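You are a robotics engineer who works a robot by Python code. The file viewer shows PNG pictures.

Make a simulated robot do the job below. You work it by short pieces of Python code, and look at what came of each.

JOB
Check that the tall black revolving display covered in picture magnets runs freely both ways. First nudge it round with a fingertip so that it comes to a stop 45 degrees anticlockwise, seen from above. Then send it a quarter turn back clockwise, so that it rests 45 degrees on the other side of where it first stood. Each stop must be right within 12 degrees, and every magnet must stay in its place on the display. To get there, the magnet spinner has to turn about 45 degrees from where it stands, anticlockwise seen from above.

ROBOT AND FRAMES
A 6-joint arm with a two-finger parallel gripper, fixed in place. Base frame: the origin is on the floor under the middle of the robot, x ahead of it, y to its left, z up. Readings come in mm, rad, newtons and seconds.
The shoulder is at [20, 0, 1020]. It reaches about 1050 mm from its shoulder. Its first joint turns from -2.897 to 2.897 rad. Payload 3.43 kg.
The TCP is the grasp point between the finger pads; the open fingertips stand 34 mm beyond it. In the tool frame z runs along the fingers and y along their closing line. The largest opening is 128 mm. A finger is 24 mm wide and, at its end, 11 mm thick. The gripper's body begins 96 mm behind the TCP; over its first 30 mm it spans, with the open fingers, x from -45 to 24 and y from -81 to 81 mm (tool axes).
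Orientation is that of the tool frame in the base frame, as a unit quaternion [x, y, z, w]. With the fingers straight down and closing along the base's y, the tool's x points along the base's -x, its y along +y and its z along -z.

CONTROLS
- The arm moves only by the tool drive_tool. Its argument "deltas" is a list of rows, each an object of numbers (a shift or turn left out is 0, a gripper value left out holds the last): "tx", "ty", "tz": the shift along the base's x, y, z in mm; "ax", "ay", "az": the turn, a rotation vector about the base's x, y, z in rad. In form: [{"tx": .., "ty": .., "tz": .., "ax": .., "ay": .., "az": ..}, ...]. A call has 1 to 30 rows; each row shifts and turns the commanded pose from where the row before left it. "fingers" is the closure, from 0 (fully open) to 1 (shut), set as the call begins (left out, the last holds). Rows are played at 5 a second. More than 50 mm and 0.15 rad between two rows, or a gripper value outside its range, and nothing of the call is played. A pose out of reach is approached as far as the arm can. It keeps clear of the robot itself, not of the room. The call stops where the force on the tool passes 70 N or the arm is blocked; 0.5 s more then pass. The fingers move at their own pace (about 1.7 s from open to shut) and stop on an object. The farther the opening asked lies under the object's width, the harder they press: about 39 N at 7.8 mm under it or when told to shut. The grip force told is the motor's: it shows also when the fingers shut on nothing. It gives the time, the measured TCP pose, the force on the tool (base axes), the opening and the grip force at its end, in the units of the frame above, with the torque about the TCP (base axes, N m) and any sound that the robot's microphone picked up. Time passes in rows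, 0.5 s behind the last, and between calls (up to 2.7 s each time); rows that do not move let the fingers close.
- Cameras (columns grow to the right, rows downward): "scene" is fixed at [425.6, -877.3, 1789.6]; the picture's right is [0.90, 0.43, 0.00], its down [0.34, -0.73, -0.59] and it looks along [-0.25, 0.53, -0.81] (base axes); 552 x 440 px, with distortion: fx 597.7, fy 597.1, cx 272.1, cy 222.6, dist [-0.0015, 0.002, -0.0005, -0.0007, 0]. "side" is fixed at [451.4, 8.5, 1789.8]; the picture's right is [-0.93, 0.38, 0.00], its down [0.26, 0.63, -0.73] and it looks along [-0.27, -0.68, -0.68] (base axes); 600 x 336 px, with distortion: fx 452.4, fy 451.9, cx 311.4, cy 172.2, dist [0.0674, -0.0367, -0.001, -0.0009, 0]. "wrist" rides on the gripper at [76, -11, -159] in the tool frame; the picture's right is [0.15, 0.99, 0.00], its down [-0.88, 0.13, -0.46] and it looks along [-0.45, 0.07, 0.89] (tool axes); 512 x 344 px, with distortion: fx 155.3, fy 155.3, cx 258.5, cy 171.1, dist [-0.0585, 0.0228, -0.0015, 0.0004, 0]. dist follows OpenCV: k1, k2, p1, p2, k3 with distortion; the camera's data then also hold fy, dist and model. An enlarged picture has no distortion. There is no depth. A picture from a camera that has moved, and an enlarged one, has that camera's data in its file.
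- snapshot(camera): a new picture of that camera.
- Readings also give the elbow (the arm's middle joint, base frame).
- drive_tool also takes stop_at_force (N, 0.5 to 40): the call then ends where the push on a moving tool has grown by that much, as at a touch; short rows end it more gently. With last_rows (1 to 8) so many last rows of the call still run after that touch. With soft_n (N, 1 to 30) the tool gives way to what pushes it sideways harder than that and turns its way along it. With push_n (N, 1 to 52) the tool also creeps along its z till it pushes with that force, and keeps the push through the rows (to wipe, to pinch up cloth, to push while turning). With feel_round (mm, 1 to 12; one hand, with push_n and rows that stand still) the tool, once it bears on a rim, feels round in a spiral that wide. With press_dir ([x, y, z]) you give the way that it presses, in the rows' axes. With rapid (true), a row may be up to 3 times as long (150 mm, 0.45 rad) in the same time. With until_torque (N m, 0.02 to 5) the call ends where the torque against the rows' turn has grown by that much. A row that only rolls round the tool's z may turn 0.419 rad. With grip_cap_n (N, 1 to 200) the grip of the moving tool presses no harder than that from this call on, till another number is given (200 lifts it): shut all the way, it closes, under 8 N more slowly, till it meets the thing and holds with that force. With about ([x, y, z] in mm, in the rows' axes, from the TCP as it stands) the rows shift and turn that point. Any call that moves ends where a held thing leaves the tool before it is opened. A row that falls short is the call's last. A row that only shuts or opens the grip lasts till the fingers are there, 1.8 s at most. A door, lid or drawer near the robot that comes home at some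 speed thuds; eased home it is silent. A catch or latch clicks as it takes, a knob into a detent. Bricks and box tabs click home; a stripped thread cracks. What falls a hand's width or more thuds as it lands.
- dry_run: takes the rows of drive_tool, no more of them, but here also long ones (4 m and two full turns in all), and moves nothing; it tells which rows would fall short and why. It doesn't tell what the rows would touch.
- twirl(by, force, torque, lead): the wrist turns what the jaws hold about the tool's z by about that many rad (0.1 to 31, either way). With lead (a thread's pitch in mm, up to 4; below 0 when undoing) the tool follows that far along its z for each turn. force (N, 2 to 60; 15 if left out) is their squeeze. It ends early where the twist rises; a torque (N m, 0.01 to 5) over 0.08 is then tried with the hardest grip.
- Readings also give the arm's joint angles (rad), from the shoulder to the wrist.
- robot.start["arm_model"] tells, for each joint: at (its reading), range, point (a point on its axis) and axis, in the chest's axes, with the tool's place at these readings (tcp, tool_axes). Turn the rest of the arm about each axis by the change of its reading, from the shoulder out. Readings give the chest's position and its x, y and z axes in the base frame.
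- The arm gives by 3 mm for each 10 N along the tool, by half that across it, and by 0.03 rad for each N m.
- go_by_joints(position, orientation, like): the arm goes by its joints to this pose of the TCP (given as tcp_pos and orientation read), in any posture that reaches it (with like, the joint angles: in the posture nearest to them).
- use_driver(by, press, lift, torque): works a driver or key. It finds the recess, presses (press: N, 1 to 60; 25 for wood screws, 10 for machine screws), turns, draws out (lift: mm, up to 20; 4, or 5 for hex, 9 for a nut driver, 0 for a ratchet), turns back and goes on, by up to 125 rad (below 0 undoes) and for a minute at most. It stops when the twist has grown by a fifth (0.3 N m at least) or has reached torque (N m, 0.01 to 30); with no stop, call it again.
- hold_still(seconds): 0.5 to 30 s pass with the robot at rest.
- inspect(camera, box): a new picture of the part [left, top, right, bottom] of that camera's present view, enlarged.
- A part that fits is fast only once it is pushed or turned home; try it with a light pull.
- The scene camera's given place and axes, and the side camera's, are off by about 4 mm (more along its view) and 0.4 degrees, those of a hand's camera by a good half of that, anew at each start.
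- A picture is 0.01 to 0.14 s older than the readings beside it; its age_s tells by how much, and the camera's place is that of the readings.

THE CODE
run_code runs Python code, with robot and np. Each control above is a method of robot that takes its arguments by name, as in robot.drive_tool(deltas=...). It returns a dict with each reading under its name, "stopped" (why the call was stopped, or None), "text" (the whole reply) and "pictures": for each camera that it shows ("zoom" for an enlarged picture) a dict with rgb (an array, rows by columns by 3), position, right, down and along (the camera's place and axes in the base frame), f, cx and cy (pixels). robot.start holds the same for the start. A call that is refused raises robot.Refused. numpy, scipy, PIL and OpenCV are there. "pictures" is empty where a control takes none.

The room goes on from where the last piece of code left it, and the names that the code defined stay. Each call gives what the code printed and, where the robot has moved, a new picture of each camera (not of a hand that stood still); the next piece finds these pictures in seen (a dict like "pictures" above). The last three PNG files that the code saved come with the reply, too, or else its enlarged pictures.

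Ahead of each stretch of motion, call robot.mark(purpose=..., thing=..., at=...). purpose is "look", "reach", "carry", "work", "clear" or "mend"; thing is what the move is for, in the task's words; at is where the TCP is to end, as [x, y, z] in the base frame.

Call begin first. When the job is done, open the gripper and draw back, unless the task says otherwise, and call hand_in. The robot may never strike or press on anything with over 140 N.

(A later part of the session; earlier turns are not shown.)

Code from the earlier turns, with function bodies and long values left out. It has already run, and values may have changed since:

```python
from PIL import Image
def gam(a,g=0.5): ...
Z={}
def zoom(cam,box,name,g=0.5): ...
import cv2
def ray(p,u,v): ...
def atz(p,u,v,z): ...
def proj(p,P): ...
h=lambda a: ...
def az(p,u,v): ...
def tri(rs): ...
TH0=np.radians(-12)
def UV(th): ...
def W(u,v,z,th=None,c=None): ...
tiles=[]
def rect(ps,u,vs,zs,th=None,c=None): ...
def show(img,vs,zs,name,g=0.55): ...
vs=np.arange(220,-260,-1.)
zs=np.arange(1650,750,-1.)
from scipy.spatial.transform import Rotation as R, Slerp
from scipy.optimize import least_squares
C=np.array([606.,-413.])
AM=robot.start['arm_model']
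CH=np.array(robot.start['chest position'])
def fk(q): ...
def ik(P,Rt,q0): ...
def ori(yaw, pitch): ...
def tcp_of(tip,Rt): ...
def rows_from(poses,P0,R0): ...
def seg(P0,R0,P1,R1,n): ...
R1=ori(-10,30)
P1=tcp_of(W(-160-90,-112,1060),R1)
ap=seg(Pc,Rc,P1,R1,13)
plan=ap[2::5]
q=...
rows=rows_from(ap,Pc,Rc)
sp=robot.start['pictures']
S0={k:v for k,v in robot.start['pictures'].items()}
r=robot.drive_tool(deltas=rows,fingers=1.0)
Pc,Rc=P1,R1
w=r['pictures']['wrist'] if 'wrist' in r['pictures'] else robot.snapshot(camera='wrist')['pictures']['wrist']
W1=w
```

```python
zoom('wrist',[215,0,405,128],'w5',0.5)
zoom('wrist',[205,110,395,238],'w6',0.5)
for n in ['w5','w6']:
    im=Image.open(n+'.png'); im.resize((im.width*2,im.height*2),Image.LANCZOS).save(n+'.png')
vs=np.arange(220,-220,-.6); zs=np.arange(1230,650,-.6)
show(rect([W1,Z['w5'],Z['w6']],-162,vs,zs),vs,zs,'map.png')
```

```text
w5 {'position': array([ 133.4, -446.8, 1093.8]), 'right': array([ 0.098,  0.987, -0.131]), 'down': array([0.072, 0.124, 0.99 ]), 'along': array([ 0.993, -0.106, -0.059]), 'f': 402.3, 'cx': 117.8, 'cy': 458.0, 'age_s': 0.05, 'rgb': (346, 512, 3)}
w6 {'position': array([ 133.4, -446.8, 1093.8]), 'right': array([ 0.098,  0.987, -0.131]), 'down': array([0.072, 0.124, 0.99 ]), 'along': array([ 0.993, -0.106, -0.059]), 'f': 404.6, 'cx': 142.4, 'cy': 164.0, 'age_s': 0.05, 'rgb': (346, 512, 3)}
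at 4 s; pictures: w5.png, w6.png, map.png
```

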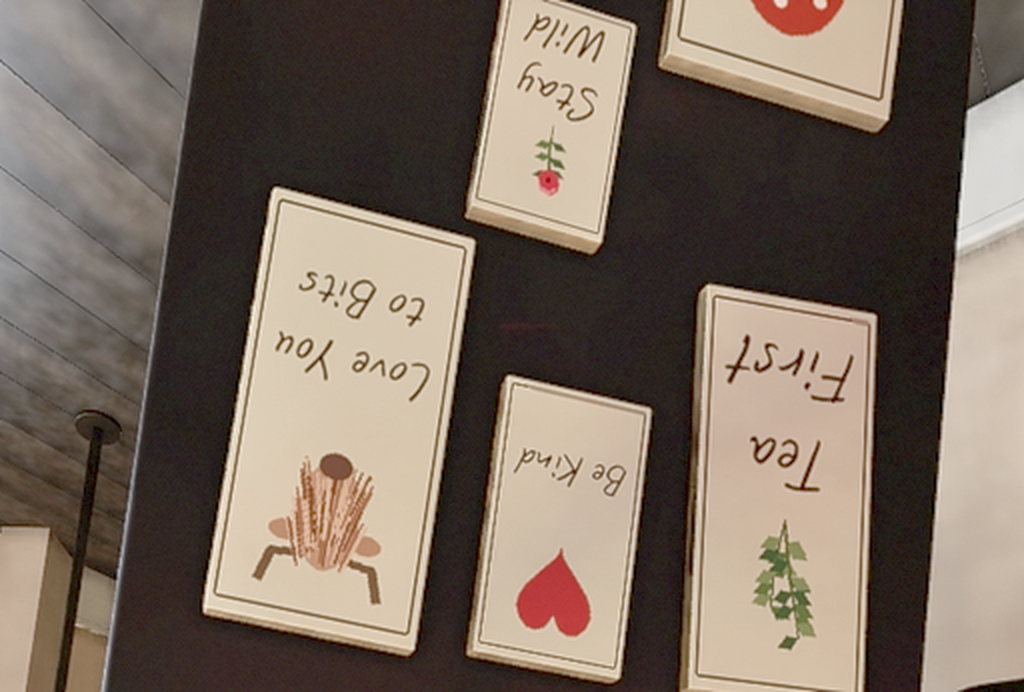

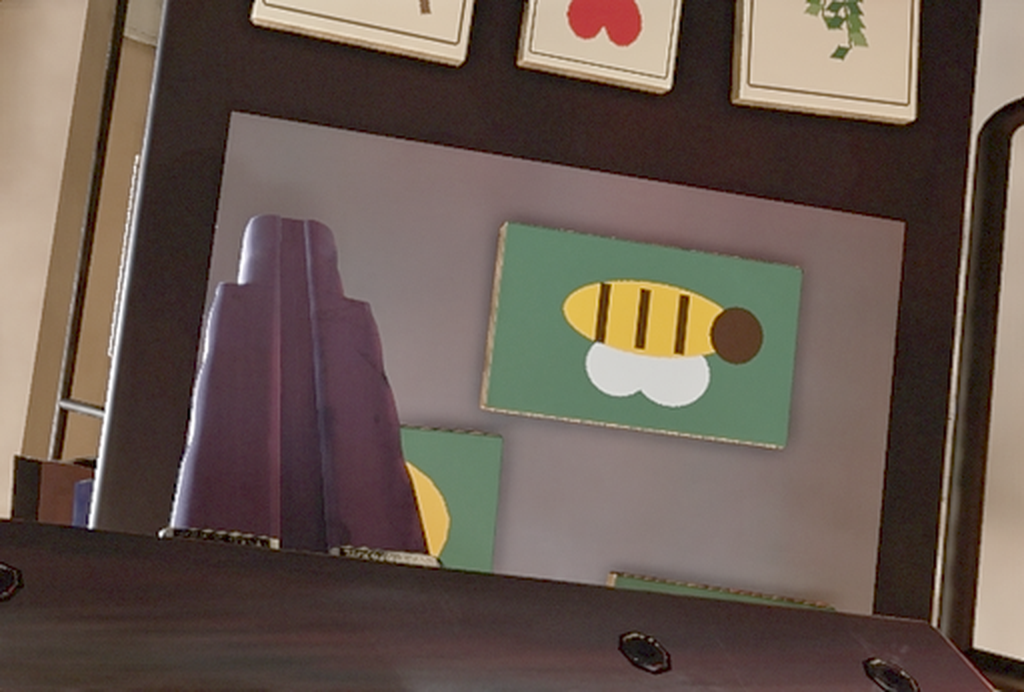

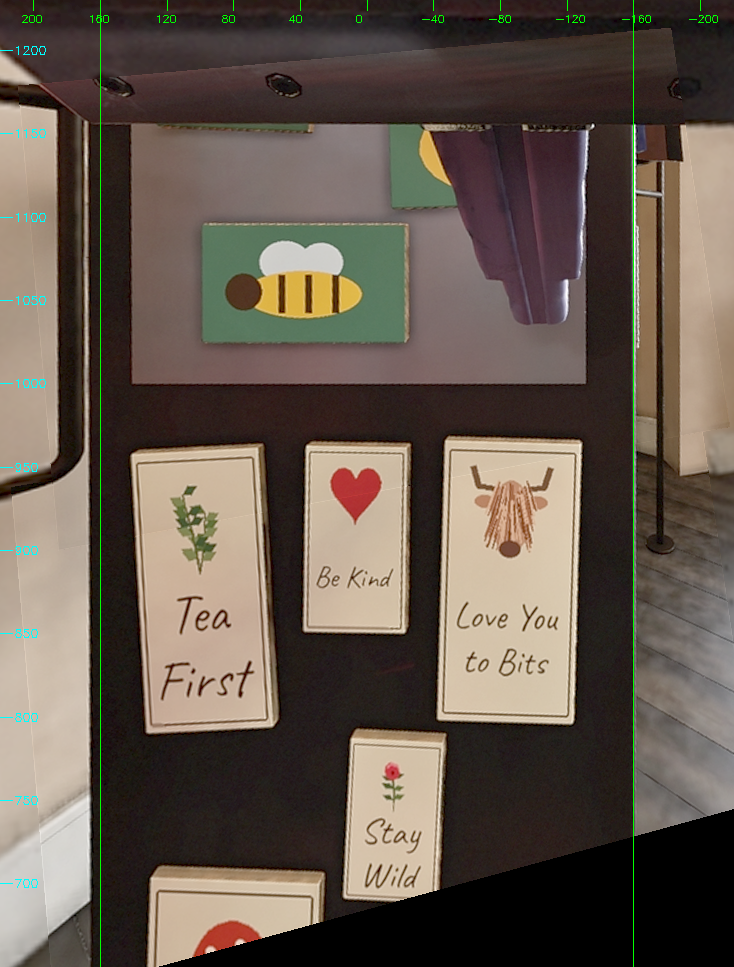

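```python
def loc(P,th=None,c=None):
    th=TH0 if th is None else th; c=C if c is None else c
    U,V=UV(th); d=np.array(P)-np.r_[c,0]; return np.array([d@U,d@V,d[2]])
for a,b in zip([(427,537),(621,597),(609,577),(738,617),(766,513),(972,576)],[(273,187),(476,238),(469,203),(603,238),(664,54),(890,112)]):
    X,e=tri([ray(Z['w3'],h(a[0]),h(a[1])),ray(Z['w5'],h(b[0]),h(b[1]))]); print(loc(X),np.round(e,1))
def cross2(o1,a1,o2,a2):
    d1=np.array([np.cos(np.radians(a1)),np.sin(np.radians(a1))]); d2=np.array([np.cos(np.radians(a2)),np.sin(np.radians(a2))])
    t=np.linalg.solve(np.c_[d1,-d2],np.array(o2[:2])-np.array(o1[:2])); return np.r_[np.array(o1[:2])+t[0]*d1,0]
aB=[az(Z['w5'],h(u),h(v)) for u,v in [(965,120),(921,680)]]; aA=[az(Z['w5'],h(u),h(v)) for u,v in [(200,5),(102,688)]]
print(aA,aB)
print('B',loc(cross2(W1['position'],np.mean(aB),S0['side']['position'],-81.9)))
print('A',loc(cross2(W1['position'],np.mean(aA),S0['side']['position'],-93.45)),loc(cross2(W1['position'],np.mean(aA),S0['scene']['position'],93.3)))
Rm=R.from_quat(r['orientation']); tip=np.array(r['tcp_pos'])+Rm.apply([0,0,34])
print('tip',tip,loc(tip))
cs=[tip+Rm.apply([a,b,0]) for a in (-12,12) for b in (-11,11)]
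for cam,box in (('side',[240,245,340,301]),('scene',[285,245,377,318])):
    p=robot.inspect(camera=cam,box=box)['pictures']['zoom']; a=np.ascontiguousarray(gam(p['rgb'],0.6))
    for q_ in proj(p,cs): cv2.circle(a,(int(q_[0]),int(q_[1])),3,(0,255,0),1)
    Image.fromarray(a).save(cam+'_t.png')
```

```text
[-155.035 -122.729  789.479] [0.8 0.8]
[-154.216  -39.418  789.754] [0. 0.]
[-146.638  -42.238  767.813] [0.4 0.4]
[-151.65    14.248  774.966] [1. 1.]
[-151.907   31.683  688.488] [1.3 1.3]
[-157.482  132.969  695.635] [1.3 1.3]
[np.float64(-17.75906566598602), np.float64(-17.722638840393202)] [np.float64(33.369163990068685), np.float64(33.4816535474788)]
B [-160.982  167.345    0.   ]
A [-157.46  -161.258    0.   ] [-170.676 -159.929    0.   ]
tip [ 337.907 -471.098 1063.871] [-250.156 -112.568 1063.871]
at 4 s; pictures: side_t.png, scene_t.png
```

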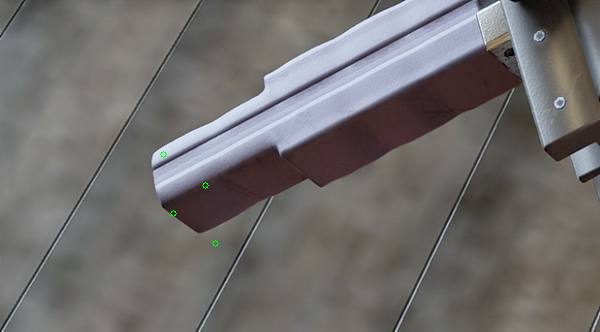

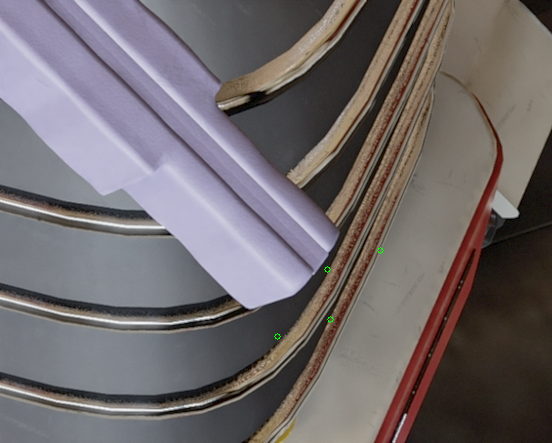

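```python
C=np.array([609.,-410.6]); HW=164.
def contact(deg,v,z,yaw,gap=0.,pitch=30):
    th=TH0+np.radians(deg); U,V=UV(th); Rt=ori(yaw,pitch)
    lead=max(Rt.apply([a,b,0])@U for a in (-11,11) for b in (-9,9))
    return tcp_of(W(-HW-lead-gap,v,z,th),Rt),Rt
def go(poses,**k):
    global Pc,Rc
    r=robot.drive_tool(deltas=rows_from(poses,Pc,Rc),**k)
    if r['stopped']: Pc,Rc=np.array(r['tcp_pos']),R.from_quat(r['orientation'])
    else: Pc,Rc=poses[-1]
    print(r['text']); print('aim',poses[-1][0]); return r
yaw1=lambda d:-10+22*d/45
Pa,Ra=contact(0,-118,1035,-10,gap=10)
robot.mark(purpose='reach',thing='magnet spinner',at=[float(x) for x in Pa])
r=go(seg(Pc,Rc,Pa,Ra,6))
poses=[contact(0,-118,1035,-10,gap=g) for g in (6.5,3,0)]+[contact(d,-118,1035,yaw1(d)) for d in np.linspace(0,26,21)[1:]]
robot.mark(purpose='work',thing='magnet spinner',at=[float(x) for x in poses[-1][0]])
r=go(poses,stop_at_force=12)
def fixcam(p,name):
    p=dict(p); k=p['f']/S0[name]['f']
    dx,dy={'side':(-2.2,-1.3),'scene':(-5.8,-4),'wrist':(0,0)}[name]; p['cx']+=dx*k; p['cy']+=dy*k; return p
def overlay(p,name,deg,sc=2):
    p=fixcam(p,name); th=TH0+np.radians(deg)
    a=cv2.resize(gam(p['rgb'],0.5),None,fx=sc,fy=sc,interpolation=cv2.INTER_CUBIC)
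    sq=[(-1,-1),(-1,1),(1,1),(1,-1)]; L=[]
    for i in range(4):
        (a1,b1),(a2,b2)=sq[i],sq[(i+1)%4]
        L.append((W(a1*HW,b1*HW,400,th),W(a1*HW,b1*HW,1630,th))); L.append((W(a1*180,b1*180,1630,th),W(a2*180,b2*180,1630,th)))
    L.append((W(-HW,-137,1000,th),W(-HW,137,1000,th)))
    for A_,B_ in L:
        P=A_+(B_-A_)*np.linspace(0,1,60)[:,None]; d=P-p['position']
        P=P[d@p['along']/np.linalg.norm(d,axis=1)>(0.45 if name=='wrist' else 0.75)]
        if len(P):
            for q_ in proj(p,P): cv2.circle(a,(int((q_[0]+.5)*sc),int((q_[1]+.5)*sc)),1,(0,255,0),-1)
    return a
E1=r['pictures']; print(list(E1))
for n in ('side','wrist'):
    p=E1[n] if n in E1 else robot.snapshot(camera=n)['pictures'][n]
    Image.fromarray(overlay(p,n,26)).save(n+'_o.png')
```

```text
t: 5.3
tcp_pos: [377.5, -484.5, 1054.7]
orientation: [0.074, 0.865, -0.045, 0.495]
wrist_force: [0.3, -0.2, 0.4]
torque: [-0.05, -0.02, -0.03]
grip_width: 0.0
gripper_force: 28.9
joint angles: [1.257, 0.225, 0.0, 2.011, 1.382, 0.89, -2.039]
elbow: [58.0, -122.0, 1401.1]
joints allow a turn about the tool's z of: [5.061, -0.873]
chest position: [-0.0, -1.6, 1019.1]
chest axes: [[1.0, 0.0002, -0.0001], [-0.0002, 1.0, 0.0], [0.0001, 0.0, 1.0]]
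aim [ 379.587 -483.524 1052.   ]
t: 10.3
tcp_pos: [440.9, -569.1, 1053.3]
orientation: [-0.022, 0.867, 0.013, 0.498]
wrist_force: [-3.0, -0.9, 0.0]
torque: [-0.03, 0.04, -0.03]
grip_width: 0.0
gripper_force: 29.3
joint angles: [1.234, 0.552, 0.0, 1.518, 1.197, 1.096, -1.901]
elbow: [99.1, -228.1, 1337.2]
joints allow a turn about the tool's z of: [4.887, -1.047]
chest position: [-0.0, -1.7, 1019.1]
chest axes: [[1.0, 0.0001, -0.0001], [-0.0001, 1.0, 0.0001], [0.0001, -0.0001, 1.0]]
aim [ 442.064 -567.894 1052.   ]
[]
at 10 s; pictures: scene, wrist, side, side_o.png, wrist_o.png
```

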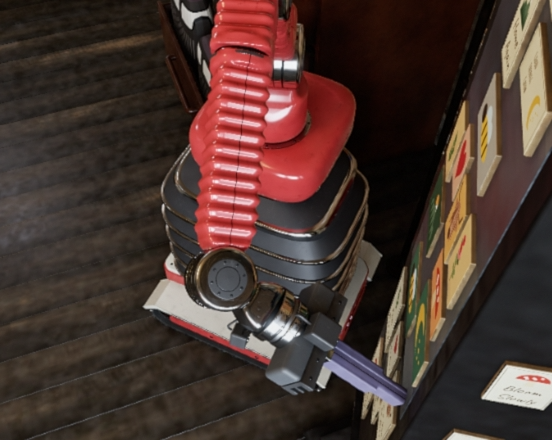

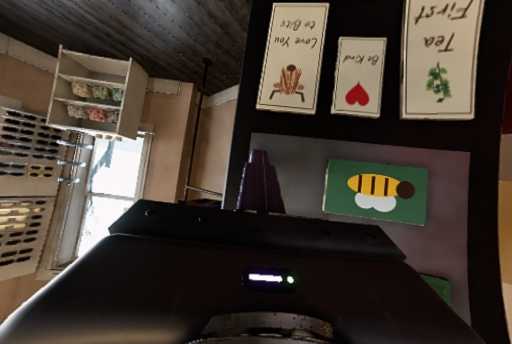

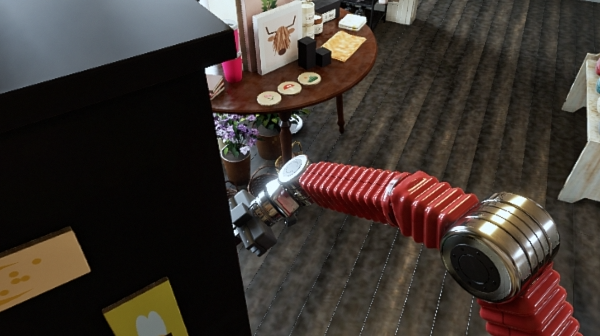

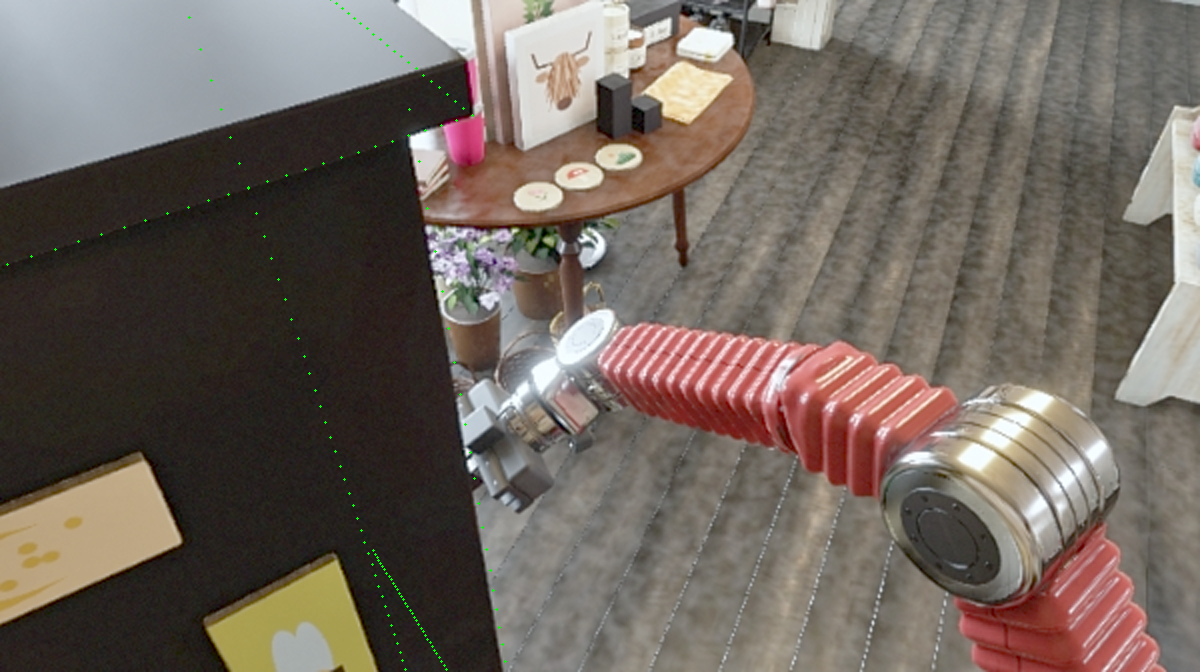

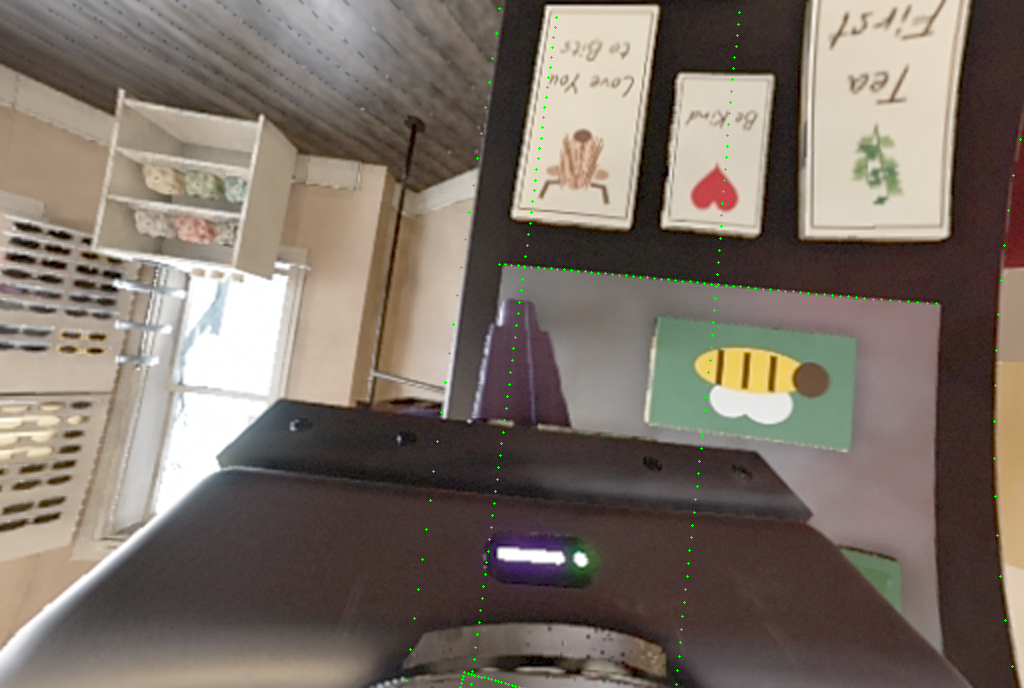

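```python
for zb,pit,y0,y1 in ((1005,30,15,-40),(1005,42,15,-40),(1122,35,15,-40)):
  q=np.array(r['joint angles']); print(zb,pit)
  for k in np.linspace(0,1,7):
    P,Rt=contact(45-90*k,130,zb,y0+(y1-y0)*k,pitch=pit)
    q,e=ik(P,Rt,q); pts=fk(q)[2]; print(P.round(0),q,round(e,1),pts[3].round(0),pts[5].round(0),'cam',(P+Rt.apply([76,-11,-159])).round(0))
th=TH0+np.radians(26)
vs=np.arange(200,-200,-1.); zs=np.arange(1620,750,-1.)
a=rect([seen['wrist']],-168,vs,zs,th); b=rect([fixcam(seen['scene'],'scene')],-171,vs,zs,th)
c=rect([fixcam(t,'side') for t in tiles],-171,vs,zs)
show(np.hstack([a,b,c]),vs,zs,'map.png')
```

```text
1005 30
[ 365. -403. 1022.] [ 1.283  0.296  0.     2.018  1.184  1.208 -2.236] 0.0 [  64. -150. 1390.] [ 156. -459. 1147.] cam [ 199. -459. 1036.]
[ 377. -343. 1022.] [ 1.202  0.113  0.     2.272  1.362  1.024 -2.254] 0.0 [  50.  -81. 1412.] [ 160. -365. 1147.] cam [ 203. -372. 1036.]
[ 403. -288. 1022.] [ 1.027 -0.044  0.     2.456  1.617  0.796 -2.265] 0.0 [  32.  -21. 1420.] [ 186. -275. 1147.] cam [ 227. -289. 1036.]
[ 441. -242. 1022.] [ 0.746 -0.131  0.     2.545  2.05   0.514 -2.392] 0.0 [  11.    7. 1421.] [ 229. -195. 1147.] cam [ 267. -215. 1036.]
[ 489. -207. 1022.] [ 0.437 -0.105  0.     2.52   2.98   0.324 -3.018] 0.0 [  18.   -1. 1421.] [ 287. -126. 1147.] cam [ 322. -152. 1036.]
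[ 544. -184. 1022.] [ 0.209  0.013  0.     2.393  3.941  0.401 -3.73 ] 0.0 [  64.  -11. 1418.] [ 357.  -73. 1147.] cam [ 387. -104. 1036.]
[ 602. -177. 1022.] [ 0.085  0.171  0.     2.195  4.409  0.549 -4.022] 0.0 [ 127.  -11. 1406.] [ 435.  -37. 1147.] cam [ 460.  -72. 1036.]
1005 42
[ 368. -403. 1028.] [ 1.213  0.234  0.     1.964  0.976  1.104 -2.016] 0.0 [  66. -124. 1399.] [ 188. -451. 1196.] cam [ 208. -457. 1078.]
[ 379. -343. 1028.] [ 1.122  0.055  0.     2.193  1.092  0.907 -1.946] 0.0 [  47.  -57. 1416.] [ 193. -362. 1196.] cam [ 212. -371. 1078.]
[ 405. -288. 1028.] [ 0.947 -0.087  0.     2.35   1.211  0.664 -1.815] 0.0 [  23.   -6. 1421.] [ 219. -278. 1196.] cam [ 236. -289. 1078.]
[ 444. -242. 1028.] [ 0.693 -0.153  0.     2.414  1.297  0.36  -1.61 ] 0.0 [   3.   12. 1420.] [ 262. -202. 1196.] cam [ 276. -216. 1078.]
[ 491. -207. 1028.] [ 0.431 -0.118  0.     2.38   0.744  0.058 -0.778] 0.0 [  13.    1. 1421.] [ 318. -138. 1196.] cam [ 330. -155. 1078.]
[ 546. -185. 1028.] [ 0.237 -0.     0.     2.257  1.873 -0.233 -1.675] 0.0 [  59.  -11. 1419.] [ 386.  -90. 1196.] cam [ 395. -108. 1078.]
[ 604. -178. 1028.] [ 0.127  0.156  0.     2.068  1.932 -0.444 -1.561] 0.0 [ 121.  -14. 1408.] [ 461.  -58. 1196.] cam [ 468.  -78. 1078.]
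1122 35
[ 366. -403. 1142.] [ 1.256  0.137  0.     1.847  1.015  1.298 -1.888] 0.0 [  49.  -91. 1410.] [ 168. -456. 1285.] cam [ 201. -459. 1170.]
[ 377. -343. 1142.] [ 1.171 -0.068  0.     2.08   1.082  1.09  -1.796] 0.0 [  25.  -14. 1421.] [ 173. -364. 1285.] cam [ 206. -372. 1170.]
[ 403. -288. 1142.] [ 0.995 -0.236  0.     2.239  1.122  0.822 -1.618] 0.0 [ -10.   44. 1417.] [ 198. -276. 1285.] cam [ 229. -289. 1170.]
[ 442. -242. 1142.] [ 0.724 -0.321  0.     2.308  1.037  0.48  -1.29 ] 0.0 [ -46.   57. 1411.] [ 241. -198. 1285.] cam [ 270. -215. 1170.]
[ 490. -207. 1142.] [ 0.435 -0.29   0.     2.283  0.241  0.194 -0.269] 0.0 [ -49.   30. 1414.] [ 299. -131. 1286.] cam [ 324. -153. 1170.]
[ 544. -185. 1142.] [ 0.22  -0.16   0.     2.171 -0.939  0.323  1.101] 0.0 [  -3.    4. 1420.] [ 368.  -79. 1285.] cam [ 389. -105. 1170.]
[ 603. -177. 1142.] [ 0.102  0.016  0.     1.99  -1.099  0.543  1.405] 0.0 [  66.   -6. 1418.] [ 445.  -45. 1285.] cam [ 462.  -74. 1170.]
at 10 s; pictures: map.png
```

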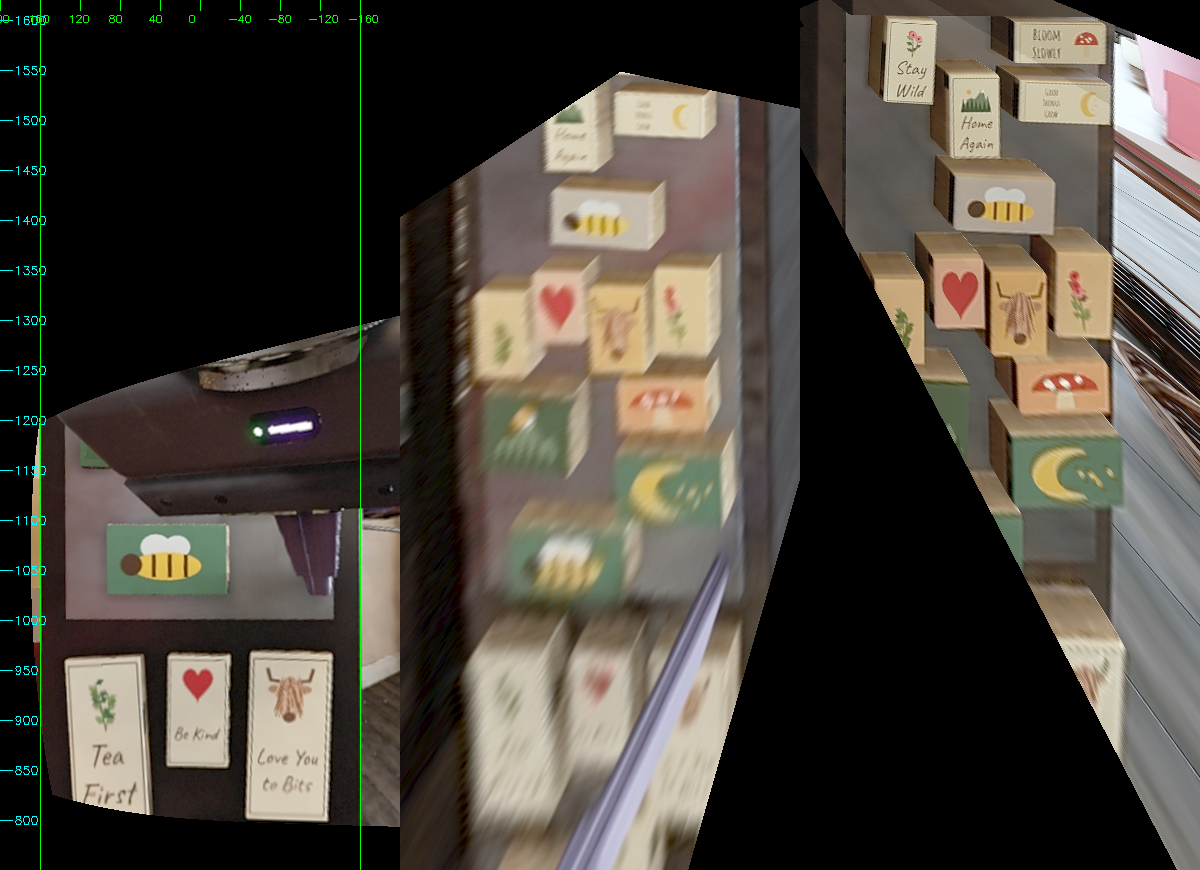

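```python
poses=[contact(d,-118,1035,yaw1(d)) for d in list(np.linspace(26,44.4,15)[1:])+[45]]
robot.mark(purpose='work',thing='magnet spinner',at=[float(x) for x in poses[-1][0]])
r=go(poses,stop_at_force=12)
assert not r['stopped']
K45={n:robot.snapshot(camera=n)['pictures'][n] for n in ('side','wrist','scene')}
# a curve in the face's frame: out, across and up, in again
cp=np.array([[0,-118,1035],[95,-118,1040],[75,120,1400],[15,120,1400]],float)
n=18; ss=np.arange(1,n+1)/n; ss=0.7*ss+0.3*ss*ss*(3-2*ss)
poses=[]
for k in ss:
    g,v,z=np.array([(1-k)**3,3*k*(1-k)**2,3*k*k*(1-k),k**3])@cp
    poses.append(contact(45,v,z,12+3*k,gap=g))
print(max(np.linalg.norm([x['tx'],x['ty'],x['tz']]) for x in rows_from(poses,Pc,Rc)))
robot.mark(purpose='reach',thing='magnet spinner',at=[float(x) for x in poses[-1][0]])
r=go(poses)
for n in ('side','wrist','scene'):
    Image.fromarray(overlay(robot.snapshot(camera=n)['pictures'][n],n,45)).save(n+'_o.png')
```

```text
t: 13.6
tcp_pos: [496.8, -609.7, 1055.2]
orientation: [-0.089, 0.861, 0.052, 0.498]
wrist_force: [-2.9, -3.0, -2.0]
torque: [-0.04, 0.04, -0.03]
grip_width: 0.0
gripper_force: 29.5
joint angles: [1.187, 0.796, 0.0, 1.098, 1.108, 1.264, -1.773]
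elbow: [136.9, -289.8, 1270.0]
joints allow a turn about the tool's z of: [4.712, -1.222]
chest position: [-0.0, -1.7, 1019.1]
chest axes: [[1.0, 0.0, -0.0001], [0.0, 1.0, 0.0001], [0.0001, -0.0001, 1.0]]
aim [ 499.913 -609.559 1052.   ]
41.24941924833387
t: 17.6
tcp_pos: [357.2, -420.0, 1420.6]
orientation: [-0.112, 0.859, 0.065, 0.496]
wrist_force: [0.0, 0.1, 0.3]
torque: [-0.03, 0.0, 0.02]
grip_width: 0.0
gripper_force: 29.2
joint angles: [1.311, 0.192, 0.0, 1.114, 1.063, 1.702, -1.339]
elbow: [49.1, -110.9, 1404.3]
joints allow a turn about the tool's z of: [4.189, -1.571]
chest position: [-0.0, -1.6, 1019.1]
chest axes: [[1.0, 0.0, -0.0001], [0.0, 1.0, 0.0], [0.0001, 0.0, 1.0]]
aim [ 358.36  -419.434 1417.   ]
at 18 s; pictures: scene, wrist, side, side_o.png, wrist_o.png, scene_o.png
```

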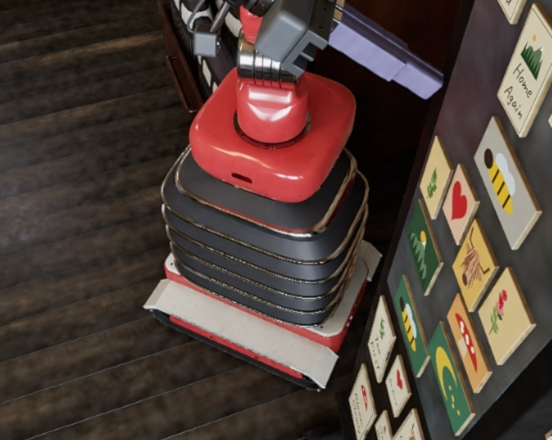

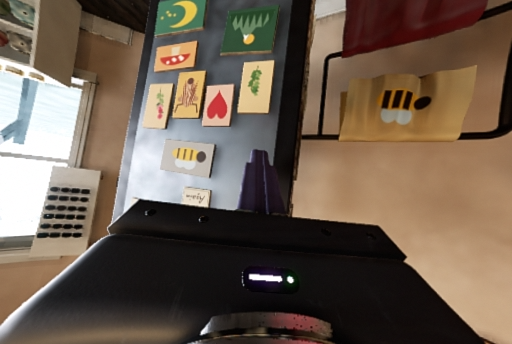

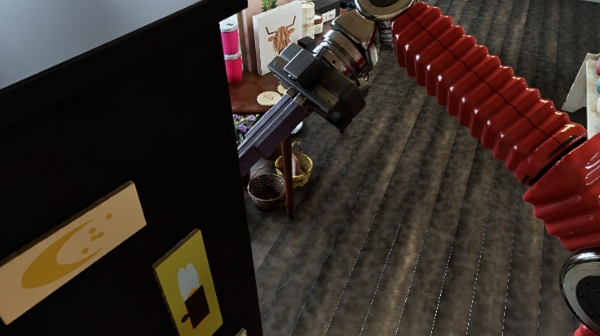

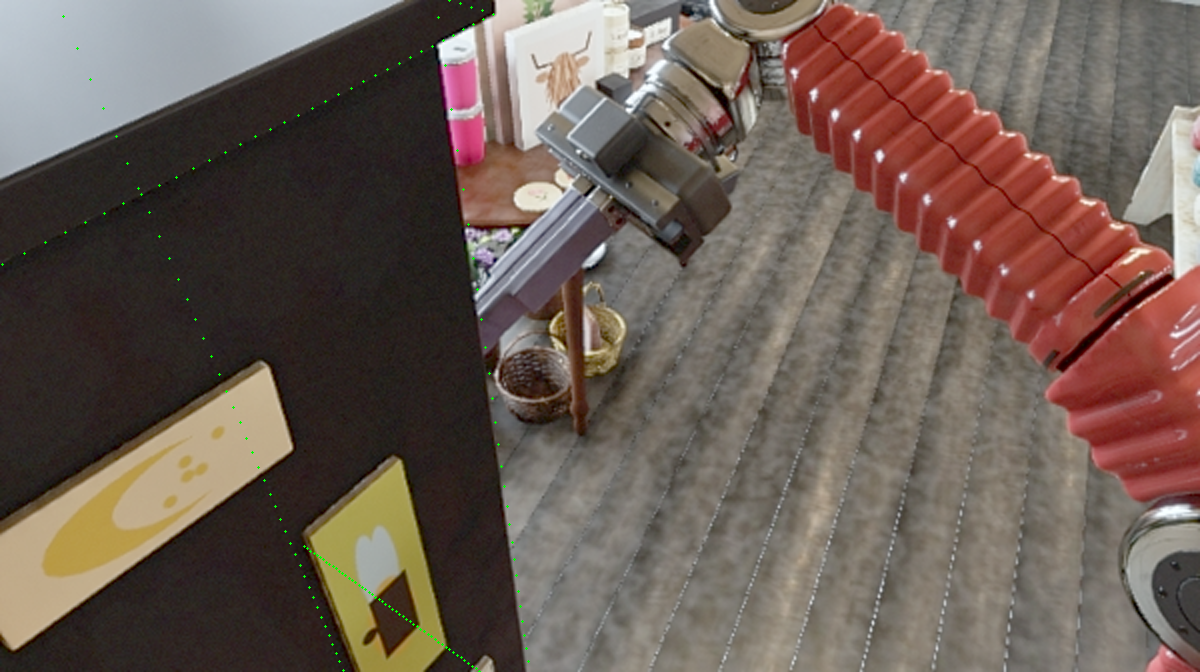

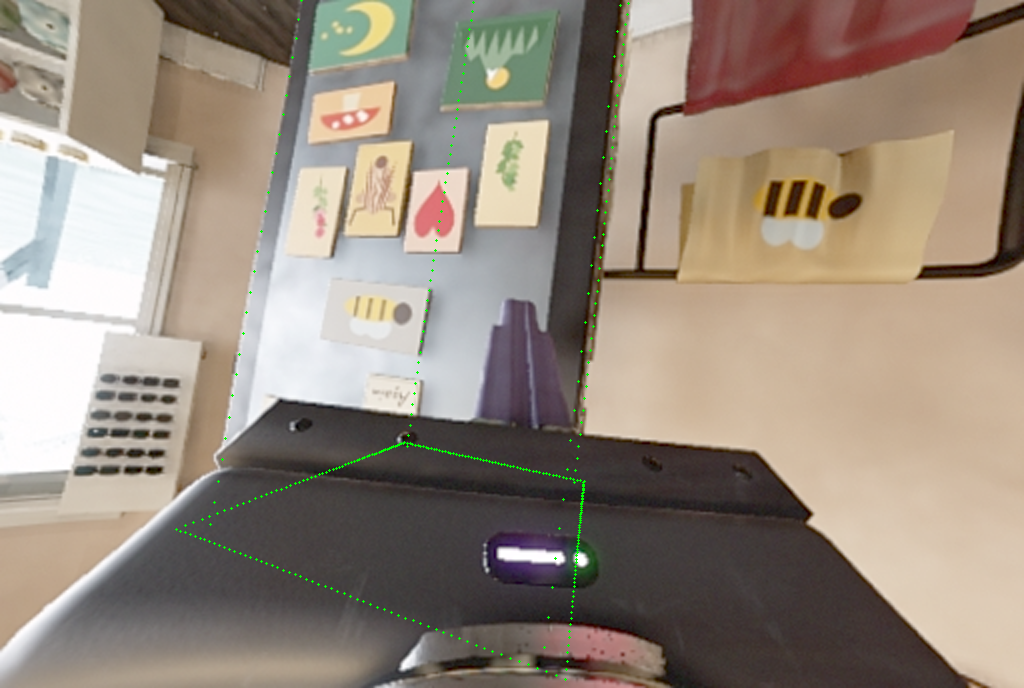

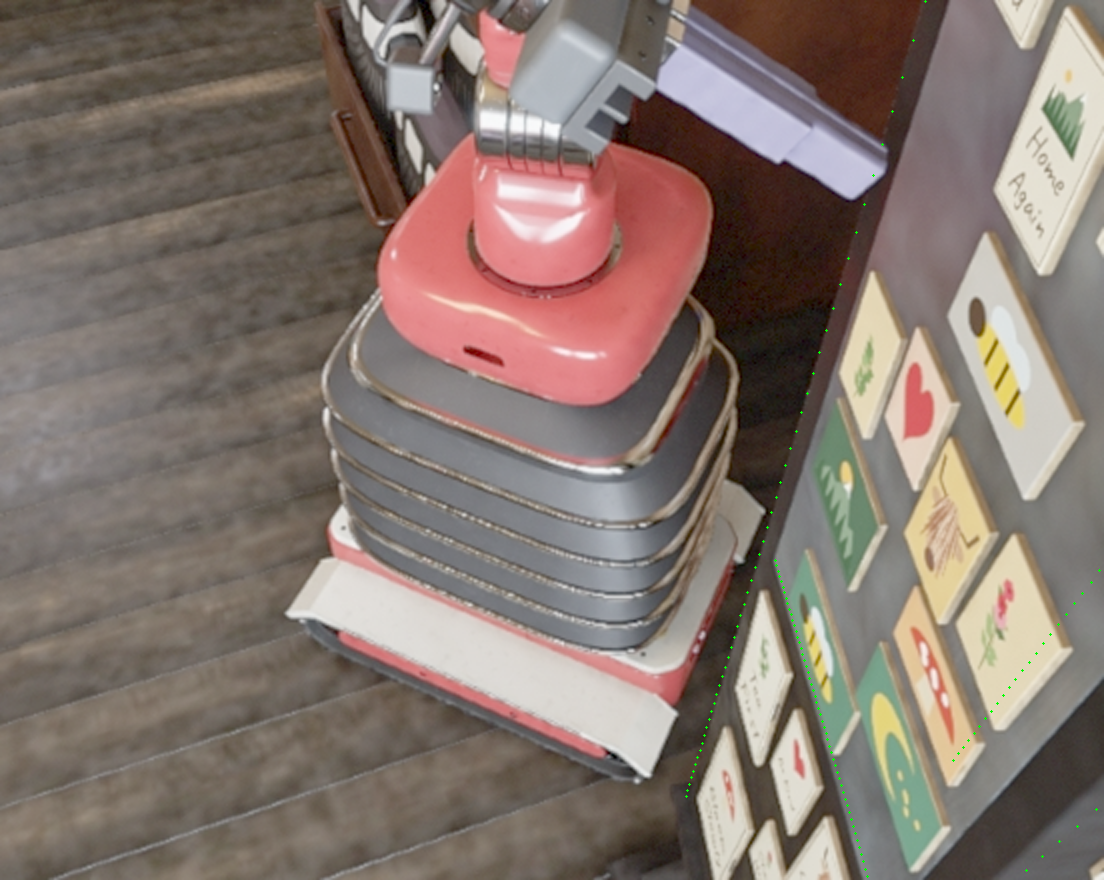

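```python
X,e=tri([ray(W1,h(822),h(487)),ray(seen['wrist'],h(678),h(282))]); print('towel corner',X,e)
p=fixcam(seen['side'],'side'); d=atz(p,h(0),h(267),1630)-atz(p,h(440),h(42),1630); print('first stop',np.degrees(np.arctan2(d[1],d[0]))+12)
assert X[0]>750
F45=dict(seen)
yaw2=lambda d:15-55*(45-d)/90
ds=list(np.linspace(45,-42,26)[1:])+[-44.3,-45.3]
poses=[contact(45,120,1400,15,gap=g) for g in (7,2,-1)]+[contact(d,120,1400,yaw2(d)) for d in ds]
robot.mark(purpose='work',thing='magnet spinner',at=[float(x) for x in poses[-1][0]])
r=go(poses,stop_at_force=12)
for n in ('side','wrist','scene'):
    Image.fromarray(overlay(robot.snapshot(camera=n)['pictures'][n],n,-45)).save(n+'_o.png')
```

```text
towel corner [ 676.832   17.466 1233.313] [np.float64(1.2156704549523747), np.float64(1.2156704549524577)]
first stop 45.17742838395975
Traceback (most recent call last):
  File "code15", line 4, in <module>
    assert X[0]>750
           ^^^^^^^^
AssertionError
at 18 s; pictures: none, as the robot has not moved
```

```python
print('wall foot',[atz(Z['w4'],h(u),h(v),0) for u,v in [(628,678),(868,545)]])
print('rack bend',tri([ray(W1,h(783),h(264)),ray(seen['wrist'],h(655),h(114))]))
print('red towel',tri([ray(W1,h(826),h(263)),ray(seen['wrist'],h(685),h(114))]))
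print('top bar',[atz(seen['wrist'],h(u),h(v),1226) for u,v in [(610,274),(950,272),(1015,262)]])
q=np.array(r['joint angles'])
yaw2=lambda d:15-55*(45-d)/90
for d in (45,15,-15,-30,-45):
    P,Rt=contact(d,120,1400,yaw2(d)); q,e=ik(P,Rt,q); pts=fk(q)[2]
    pp=[P,pts[5],P+Rt.apply([0,81,-110]),P+Rt.apply([76,-11,-159])]
    print(d,q,[(round((694-x[0]-x[1])/1.414),round(x[2])) for x in pp])
```

```text
wall foot [array([1137.888,  128.735,    0.   ]), array([942.318, 316.29 ,   0.   ])]
rack bend (array([717.709, -44.261, 855.987]), [np.float64(1.0095501969611507), np.float64(1.0095501969612517)])
red towel (array([684.713,   4.856, 860.383]), [np.float64(1.2631402477119114), np.float64(1.2631402477120506)])
top bar [array([ 749.53 ,  -97.668, 1226.   ]), array([ 404.869,  250.561, 1226.   ]), array([ 362.221,  247.581, 1226.   ])]
45 [ 1.277  0.17   0.     1.156  1.054  1.665 -1.343] [(519, 1417), (708, 1543), (561, 1472), (677, 1431)]
15 [ 1.041 -0.237  0.     1.592  0.883  1.201 -1.059] [(416, 1417), (561, 1543), (419, 1472), (541, 1431)]
-15 [ 0.471 -0.32   0.     1.659  0.117  0.76  -0.131] [(301, 1417), (387, 1543), (264, 1472), (380, 1431)]
-30 [ 0.234 -0.211  0.     1.569 -0.372  0.793  0.423] [(247, 1417), (300, 1543), (192, 1472), (300, 1431)]
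-45 [ 0.1   -0.039  0.     1.401 -0.653  0.931  0.757] [(200, 1417), (219, 1543), (128, 1472), (226, 1431)]
at 18 s; pictures: none, as the robot has not moved
```

```python
F45=dict(seen)
ds=list(np.linspace(45,-42,26)[1:])+[-44.3,-45.3]
poses=[contact(45,120,1400,15,gap=g) for g in (7,2,-1)]+[contact(d,120,1400,yaw2(d)) for d in ds]
robot.mark(purpose='work',thing='magnet spinner',at=[float(x) for x in poses[-1][0]])
r=go(poses,stop_at_force=12)
for n in ('side','wrist','scene'):
    Image.fromarray(overlay(robot.snapshot(camera=n)['pictures'][n],n,-45)).save(n+'_o.png')
```

```text
t: 25.4
tcp_pos: [430.3, -258.4, 1419.2]
orientation: [0.083, 0.864, -0.048, 0.495]
wrist_force: [-2.7, 1.7, -0.7]
torque: [0.02, 0.03, 0.04]
grip_width: 0.0
gripper_force: 29.0
joint angles: [0.836, -0.318, 0.0, 1.644, 0.67, 0.991, -0.773]
elbow: [-38.5, 65.3, 1413.6]
out of reach, approached as far as the arm can: row 16 (row 16: the arm would meet the robot's body; short by 10.0 mm and 0.035 rad)
joints allow a turn about the tool's z of: [3.665, -2.094]
chest position: [-0.1, -1.6, 1019.1]
chest axes: [[1.0, 0.0, 0.0], [0.0, 1.0, -0.0001], [0.0, 0.0001, 1.0]]
aim [ 594.616 -182.112 1417.   ]
at 25 s; pictures: scene, wrist, side, side_o.png, wrist_o.png, scene_o.png
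```

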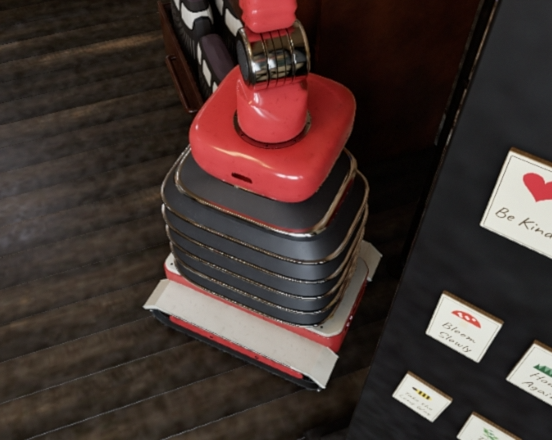

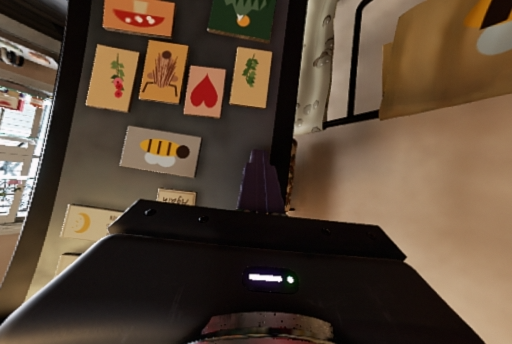

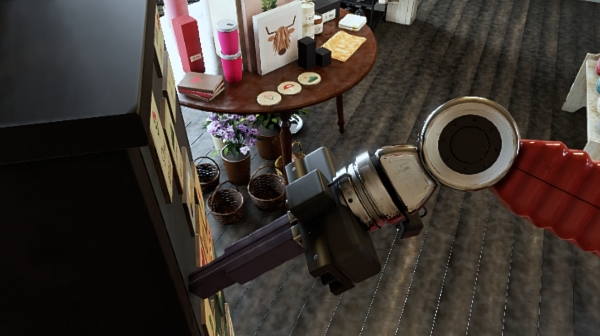

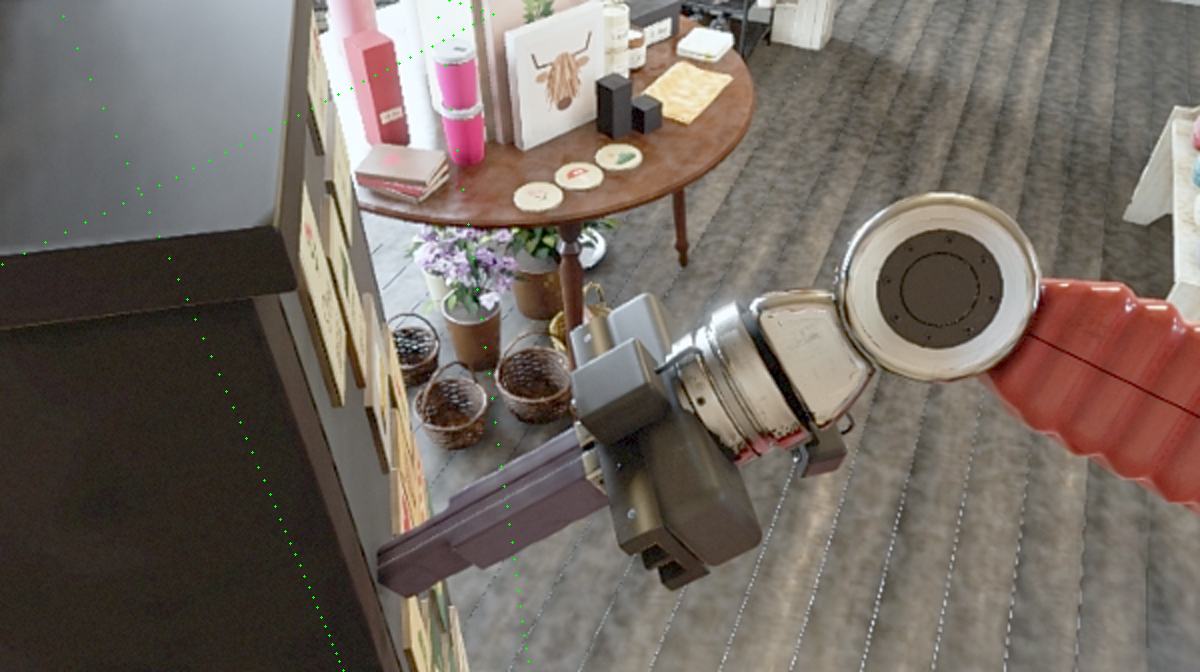

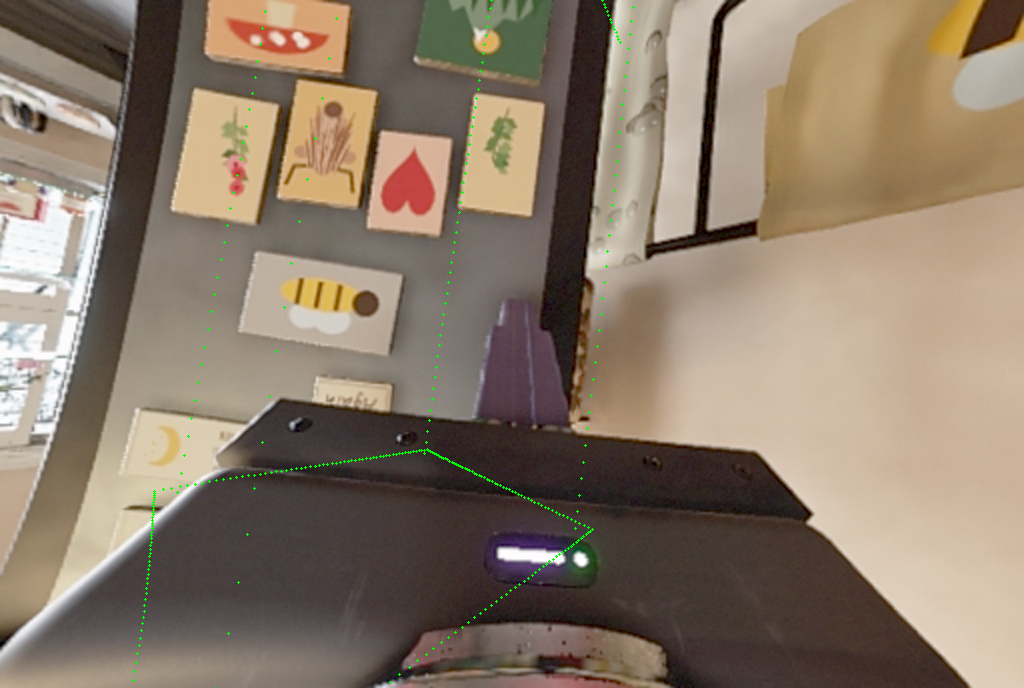

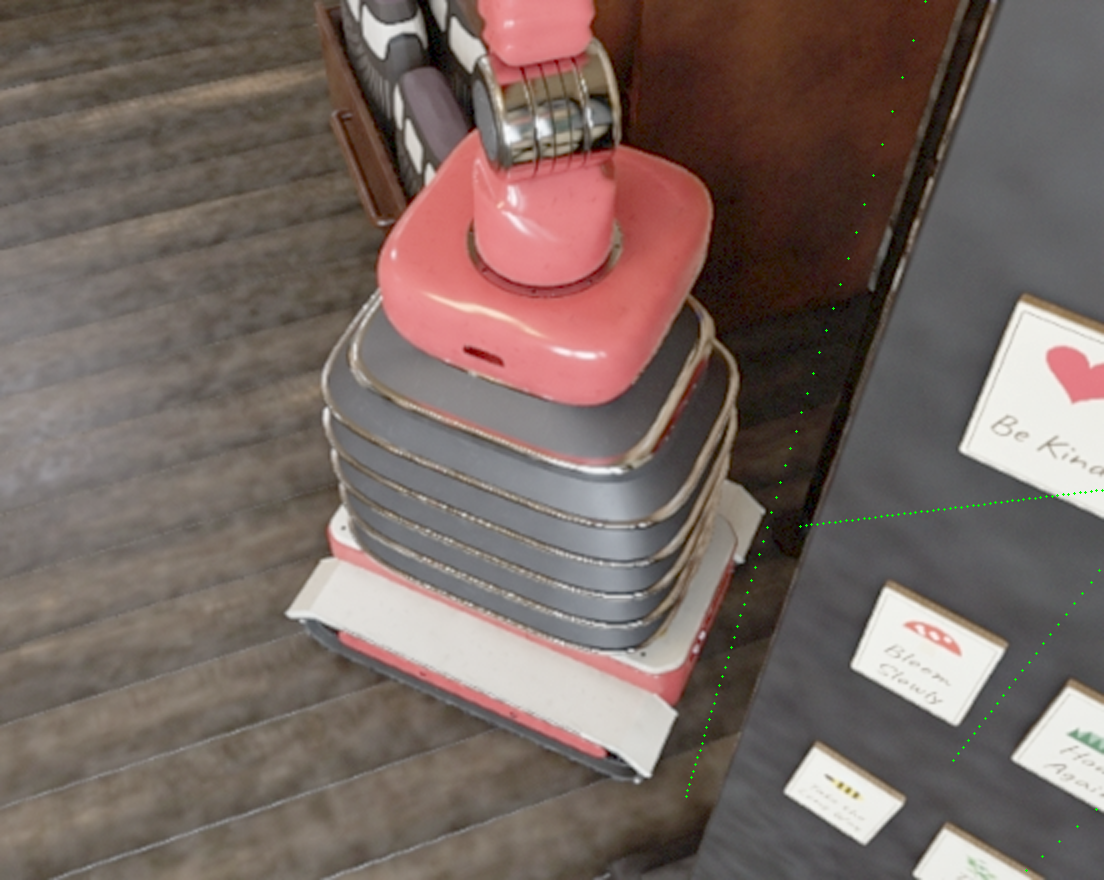

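```python
print(r['stopped'],poses[14][0],poses[15][0])
Pc,Rc=poses[14]; d0=ds[11]; print(d0)
def rest(pe):
    dd=list(np.linspace(d0,-42,16)[1:])+[-44.3,-45.3]
    return [contact(d,120,1400,yaw2(d),pitch=30+(pe-30)*np.sin(np.pi/2*min(1,(d0-d)/18))) for d in dd]
for pe in (40,):
    ps=rest(pe); q=np.array(r['joint angles'])
    for P,Rt in ps: q,e=ik(P,Rt,q); print(q)
    out=seg(*ps[-1],*contact(-45,40,1420,-35,gap=130,pitch=55),8)
    for P,Rt in out: q,e=ik(P,Rt,q); print('out',P.round(0),q)
    print(robot.dry_run(deltas=rows_from(ps+out,Pc,Rc))['text'])
```

```text
None [ 430.532 -260.768 1417.   ] [ 440.001 -250.933 1417.   ]
3.240000000000002
[ 0.768 -0.307  0.     1.62   0.561  0.981 -0.657]
[ 0.699 -0.291  0.     1.581  0.441  0.99  -0.525]
[ 0.633 -0.272  0.     1.543  0.333  1.004 -0.403]
[ 0.573 -0.252  0.     1.509  0.238  1.018 -0.292]
[ 0.517 -0.233  0.     1.484  0.155  1.026 -0.192]
[ 0.465 -0.218  0.     1.467  0.079  1.023 -0.098]
[ 0.417 -0.203  0.     1.454  0.007  1.018 -0.009]
[ 0.371 -0.185  0.     1.437 -0.063  1.018  0.078]
[ 0.329 -0.163  0.     1.417 -0.129  1.023  0.16 ]
[ 0.291 -0.138  0.     1.394 -0.191  1.033  0.238]
[ 0.256 -0.111  0.     1.367 -0.248  1.046  0.31 ]
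[ 0.225 -0.081  0.     1.337 -0.301  1.062  0.376]
[ 0.198 -0.048  0.     1.303 -0.348  1.082  0.437]
[ 0.173 -0.013  0.     1.266 -0.391  1.103  0.492]
[ 0.152  0.024  0.     1.225 -0.43   1.127  0.542]
[ 0.138  0.053  0.     1.191 -0.457  1.147  0.576]
[ 0.133  0.067  0.     1.175 -0.467  1.156  0.59 ]
out [ 591. -180. 1423.] [ 0.132  0.057  0.     1.177 -0.457  1.171  0.581]
out [ 575. -173. 1426.] [ 0.13   0.033  0.     1.182 -0.432  1.21   0.557]
out [ 553. -163. 1430.] [ 0.127  0.001  0.     1.185 -0.398  1.268  0.527]
out [ 528. -152. 1435.] [ 0.124 -0.034  0.     1.186 -0.362  1.337  0.495]
out [ 503. -141. 1440.] [ 0.121 -0.065  0.     1.183 -0.329  1.409  0.467]
out [ 481. -131. 1444.] [ 0.118 -0.091  0.     1.177 -0.302  1.472  0.446]
out [ 466. -124. 1447.] [ 0.115 -0.107  0.     1.172 -0.284  1.518  0.432]
out [ 460. -121. 1448.] [ 0.115 -0.114  0.     1.17  -0.277  1.535  0.428]
every row is in reach
at 25 s; pictures: scene, wrist, side
```

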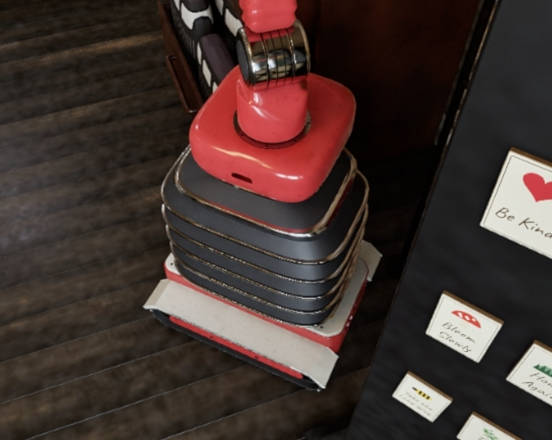

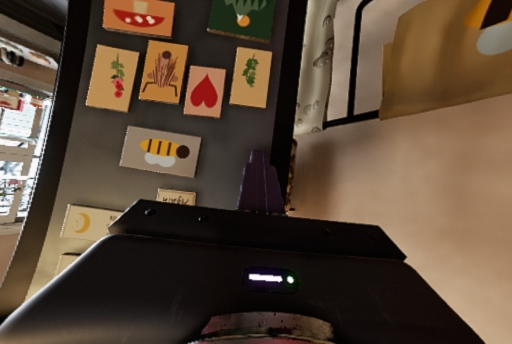

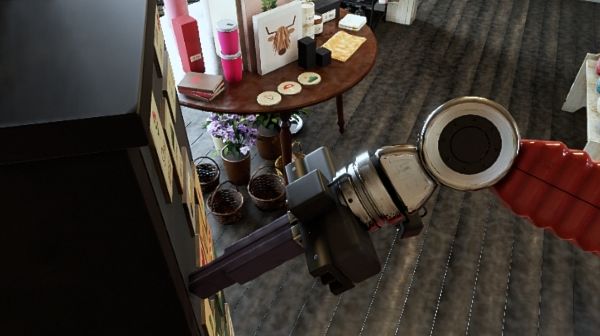

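```python
robot.mark(purpose='work',thing='magnet spinner',at=[float(x) for x in ps[-1][0]])
r=go(ps,stop_at_force=12)
for n in ('side','wrist','scene'):
    Image.fromarray(overlay(robot.snapshot(camera=n)['pictures'][n],n,-45)).save(n+'_o.png')
```

```text
t: 33.5
tcp_pos: [597.1, -179.9, 1422.2]
orientation: [0.315, 0.85, -0.147, 0.397]
wrist_force: [0.5, 3.2, 1.3]
torque: [0.01, -0.05, 0.06]
grip_width: 0.0
gripper_force: 29.4
joint angles: [0.126, 0.073, 0.0, 1.159, -0.478, 1.171, 0.6]
elbow: [89.0, -7.9, 1416.9]
joints allow a turn about the tool's z of: [2.269, -3.491]
chest position: [0.1, -1.5, 1019.1]
chest axes: [[1.0, 0.0, -0.0002], [0.0, 1.0, -0.0001], [0.0002, 0.0001, 1.0]]
aim [ 596.402 -183.042 1421.855]
at 34 s; pictures: scene, wrist, side, side_o.png, wrist_o.png, scene_o.png
```

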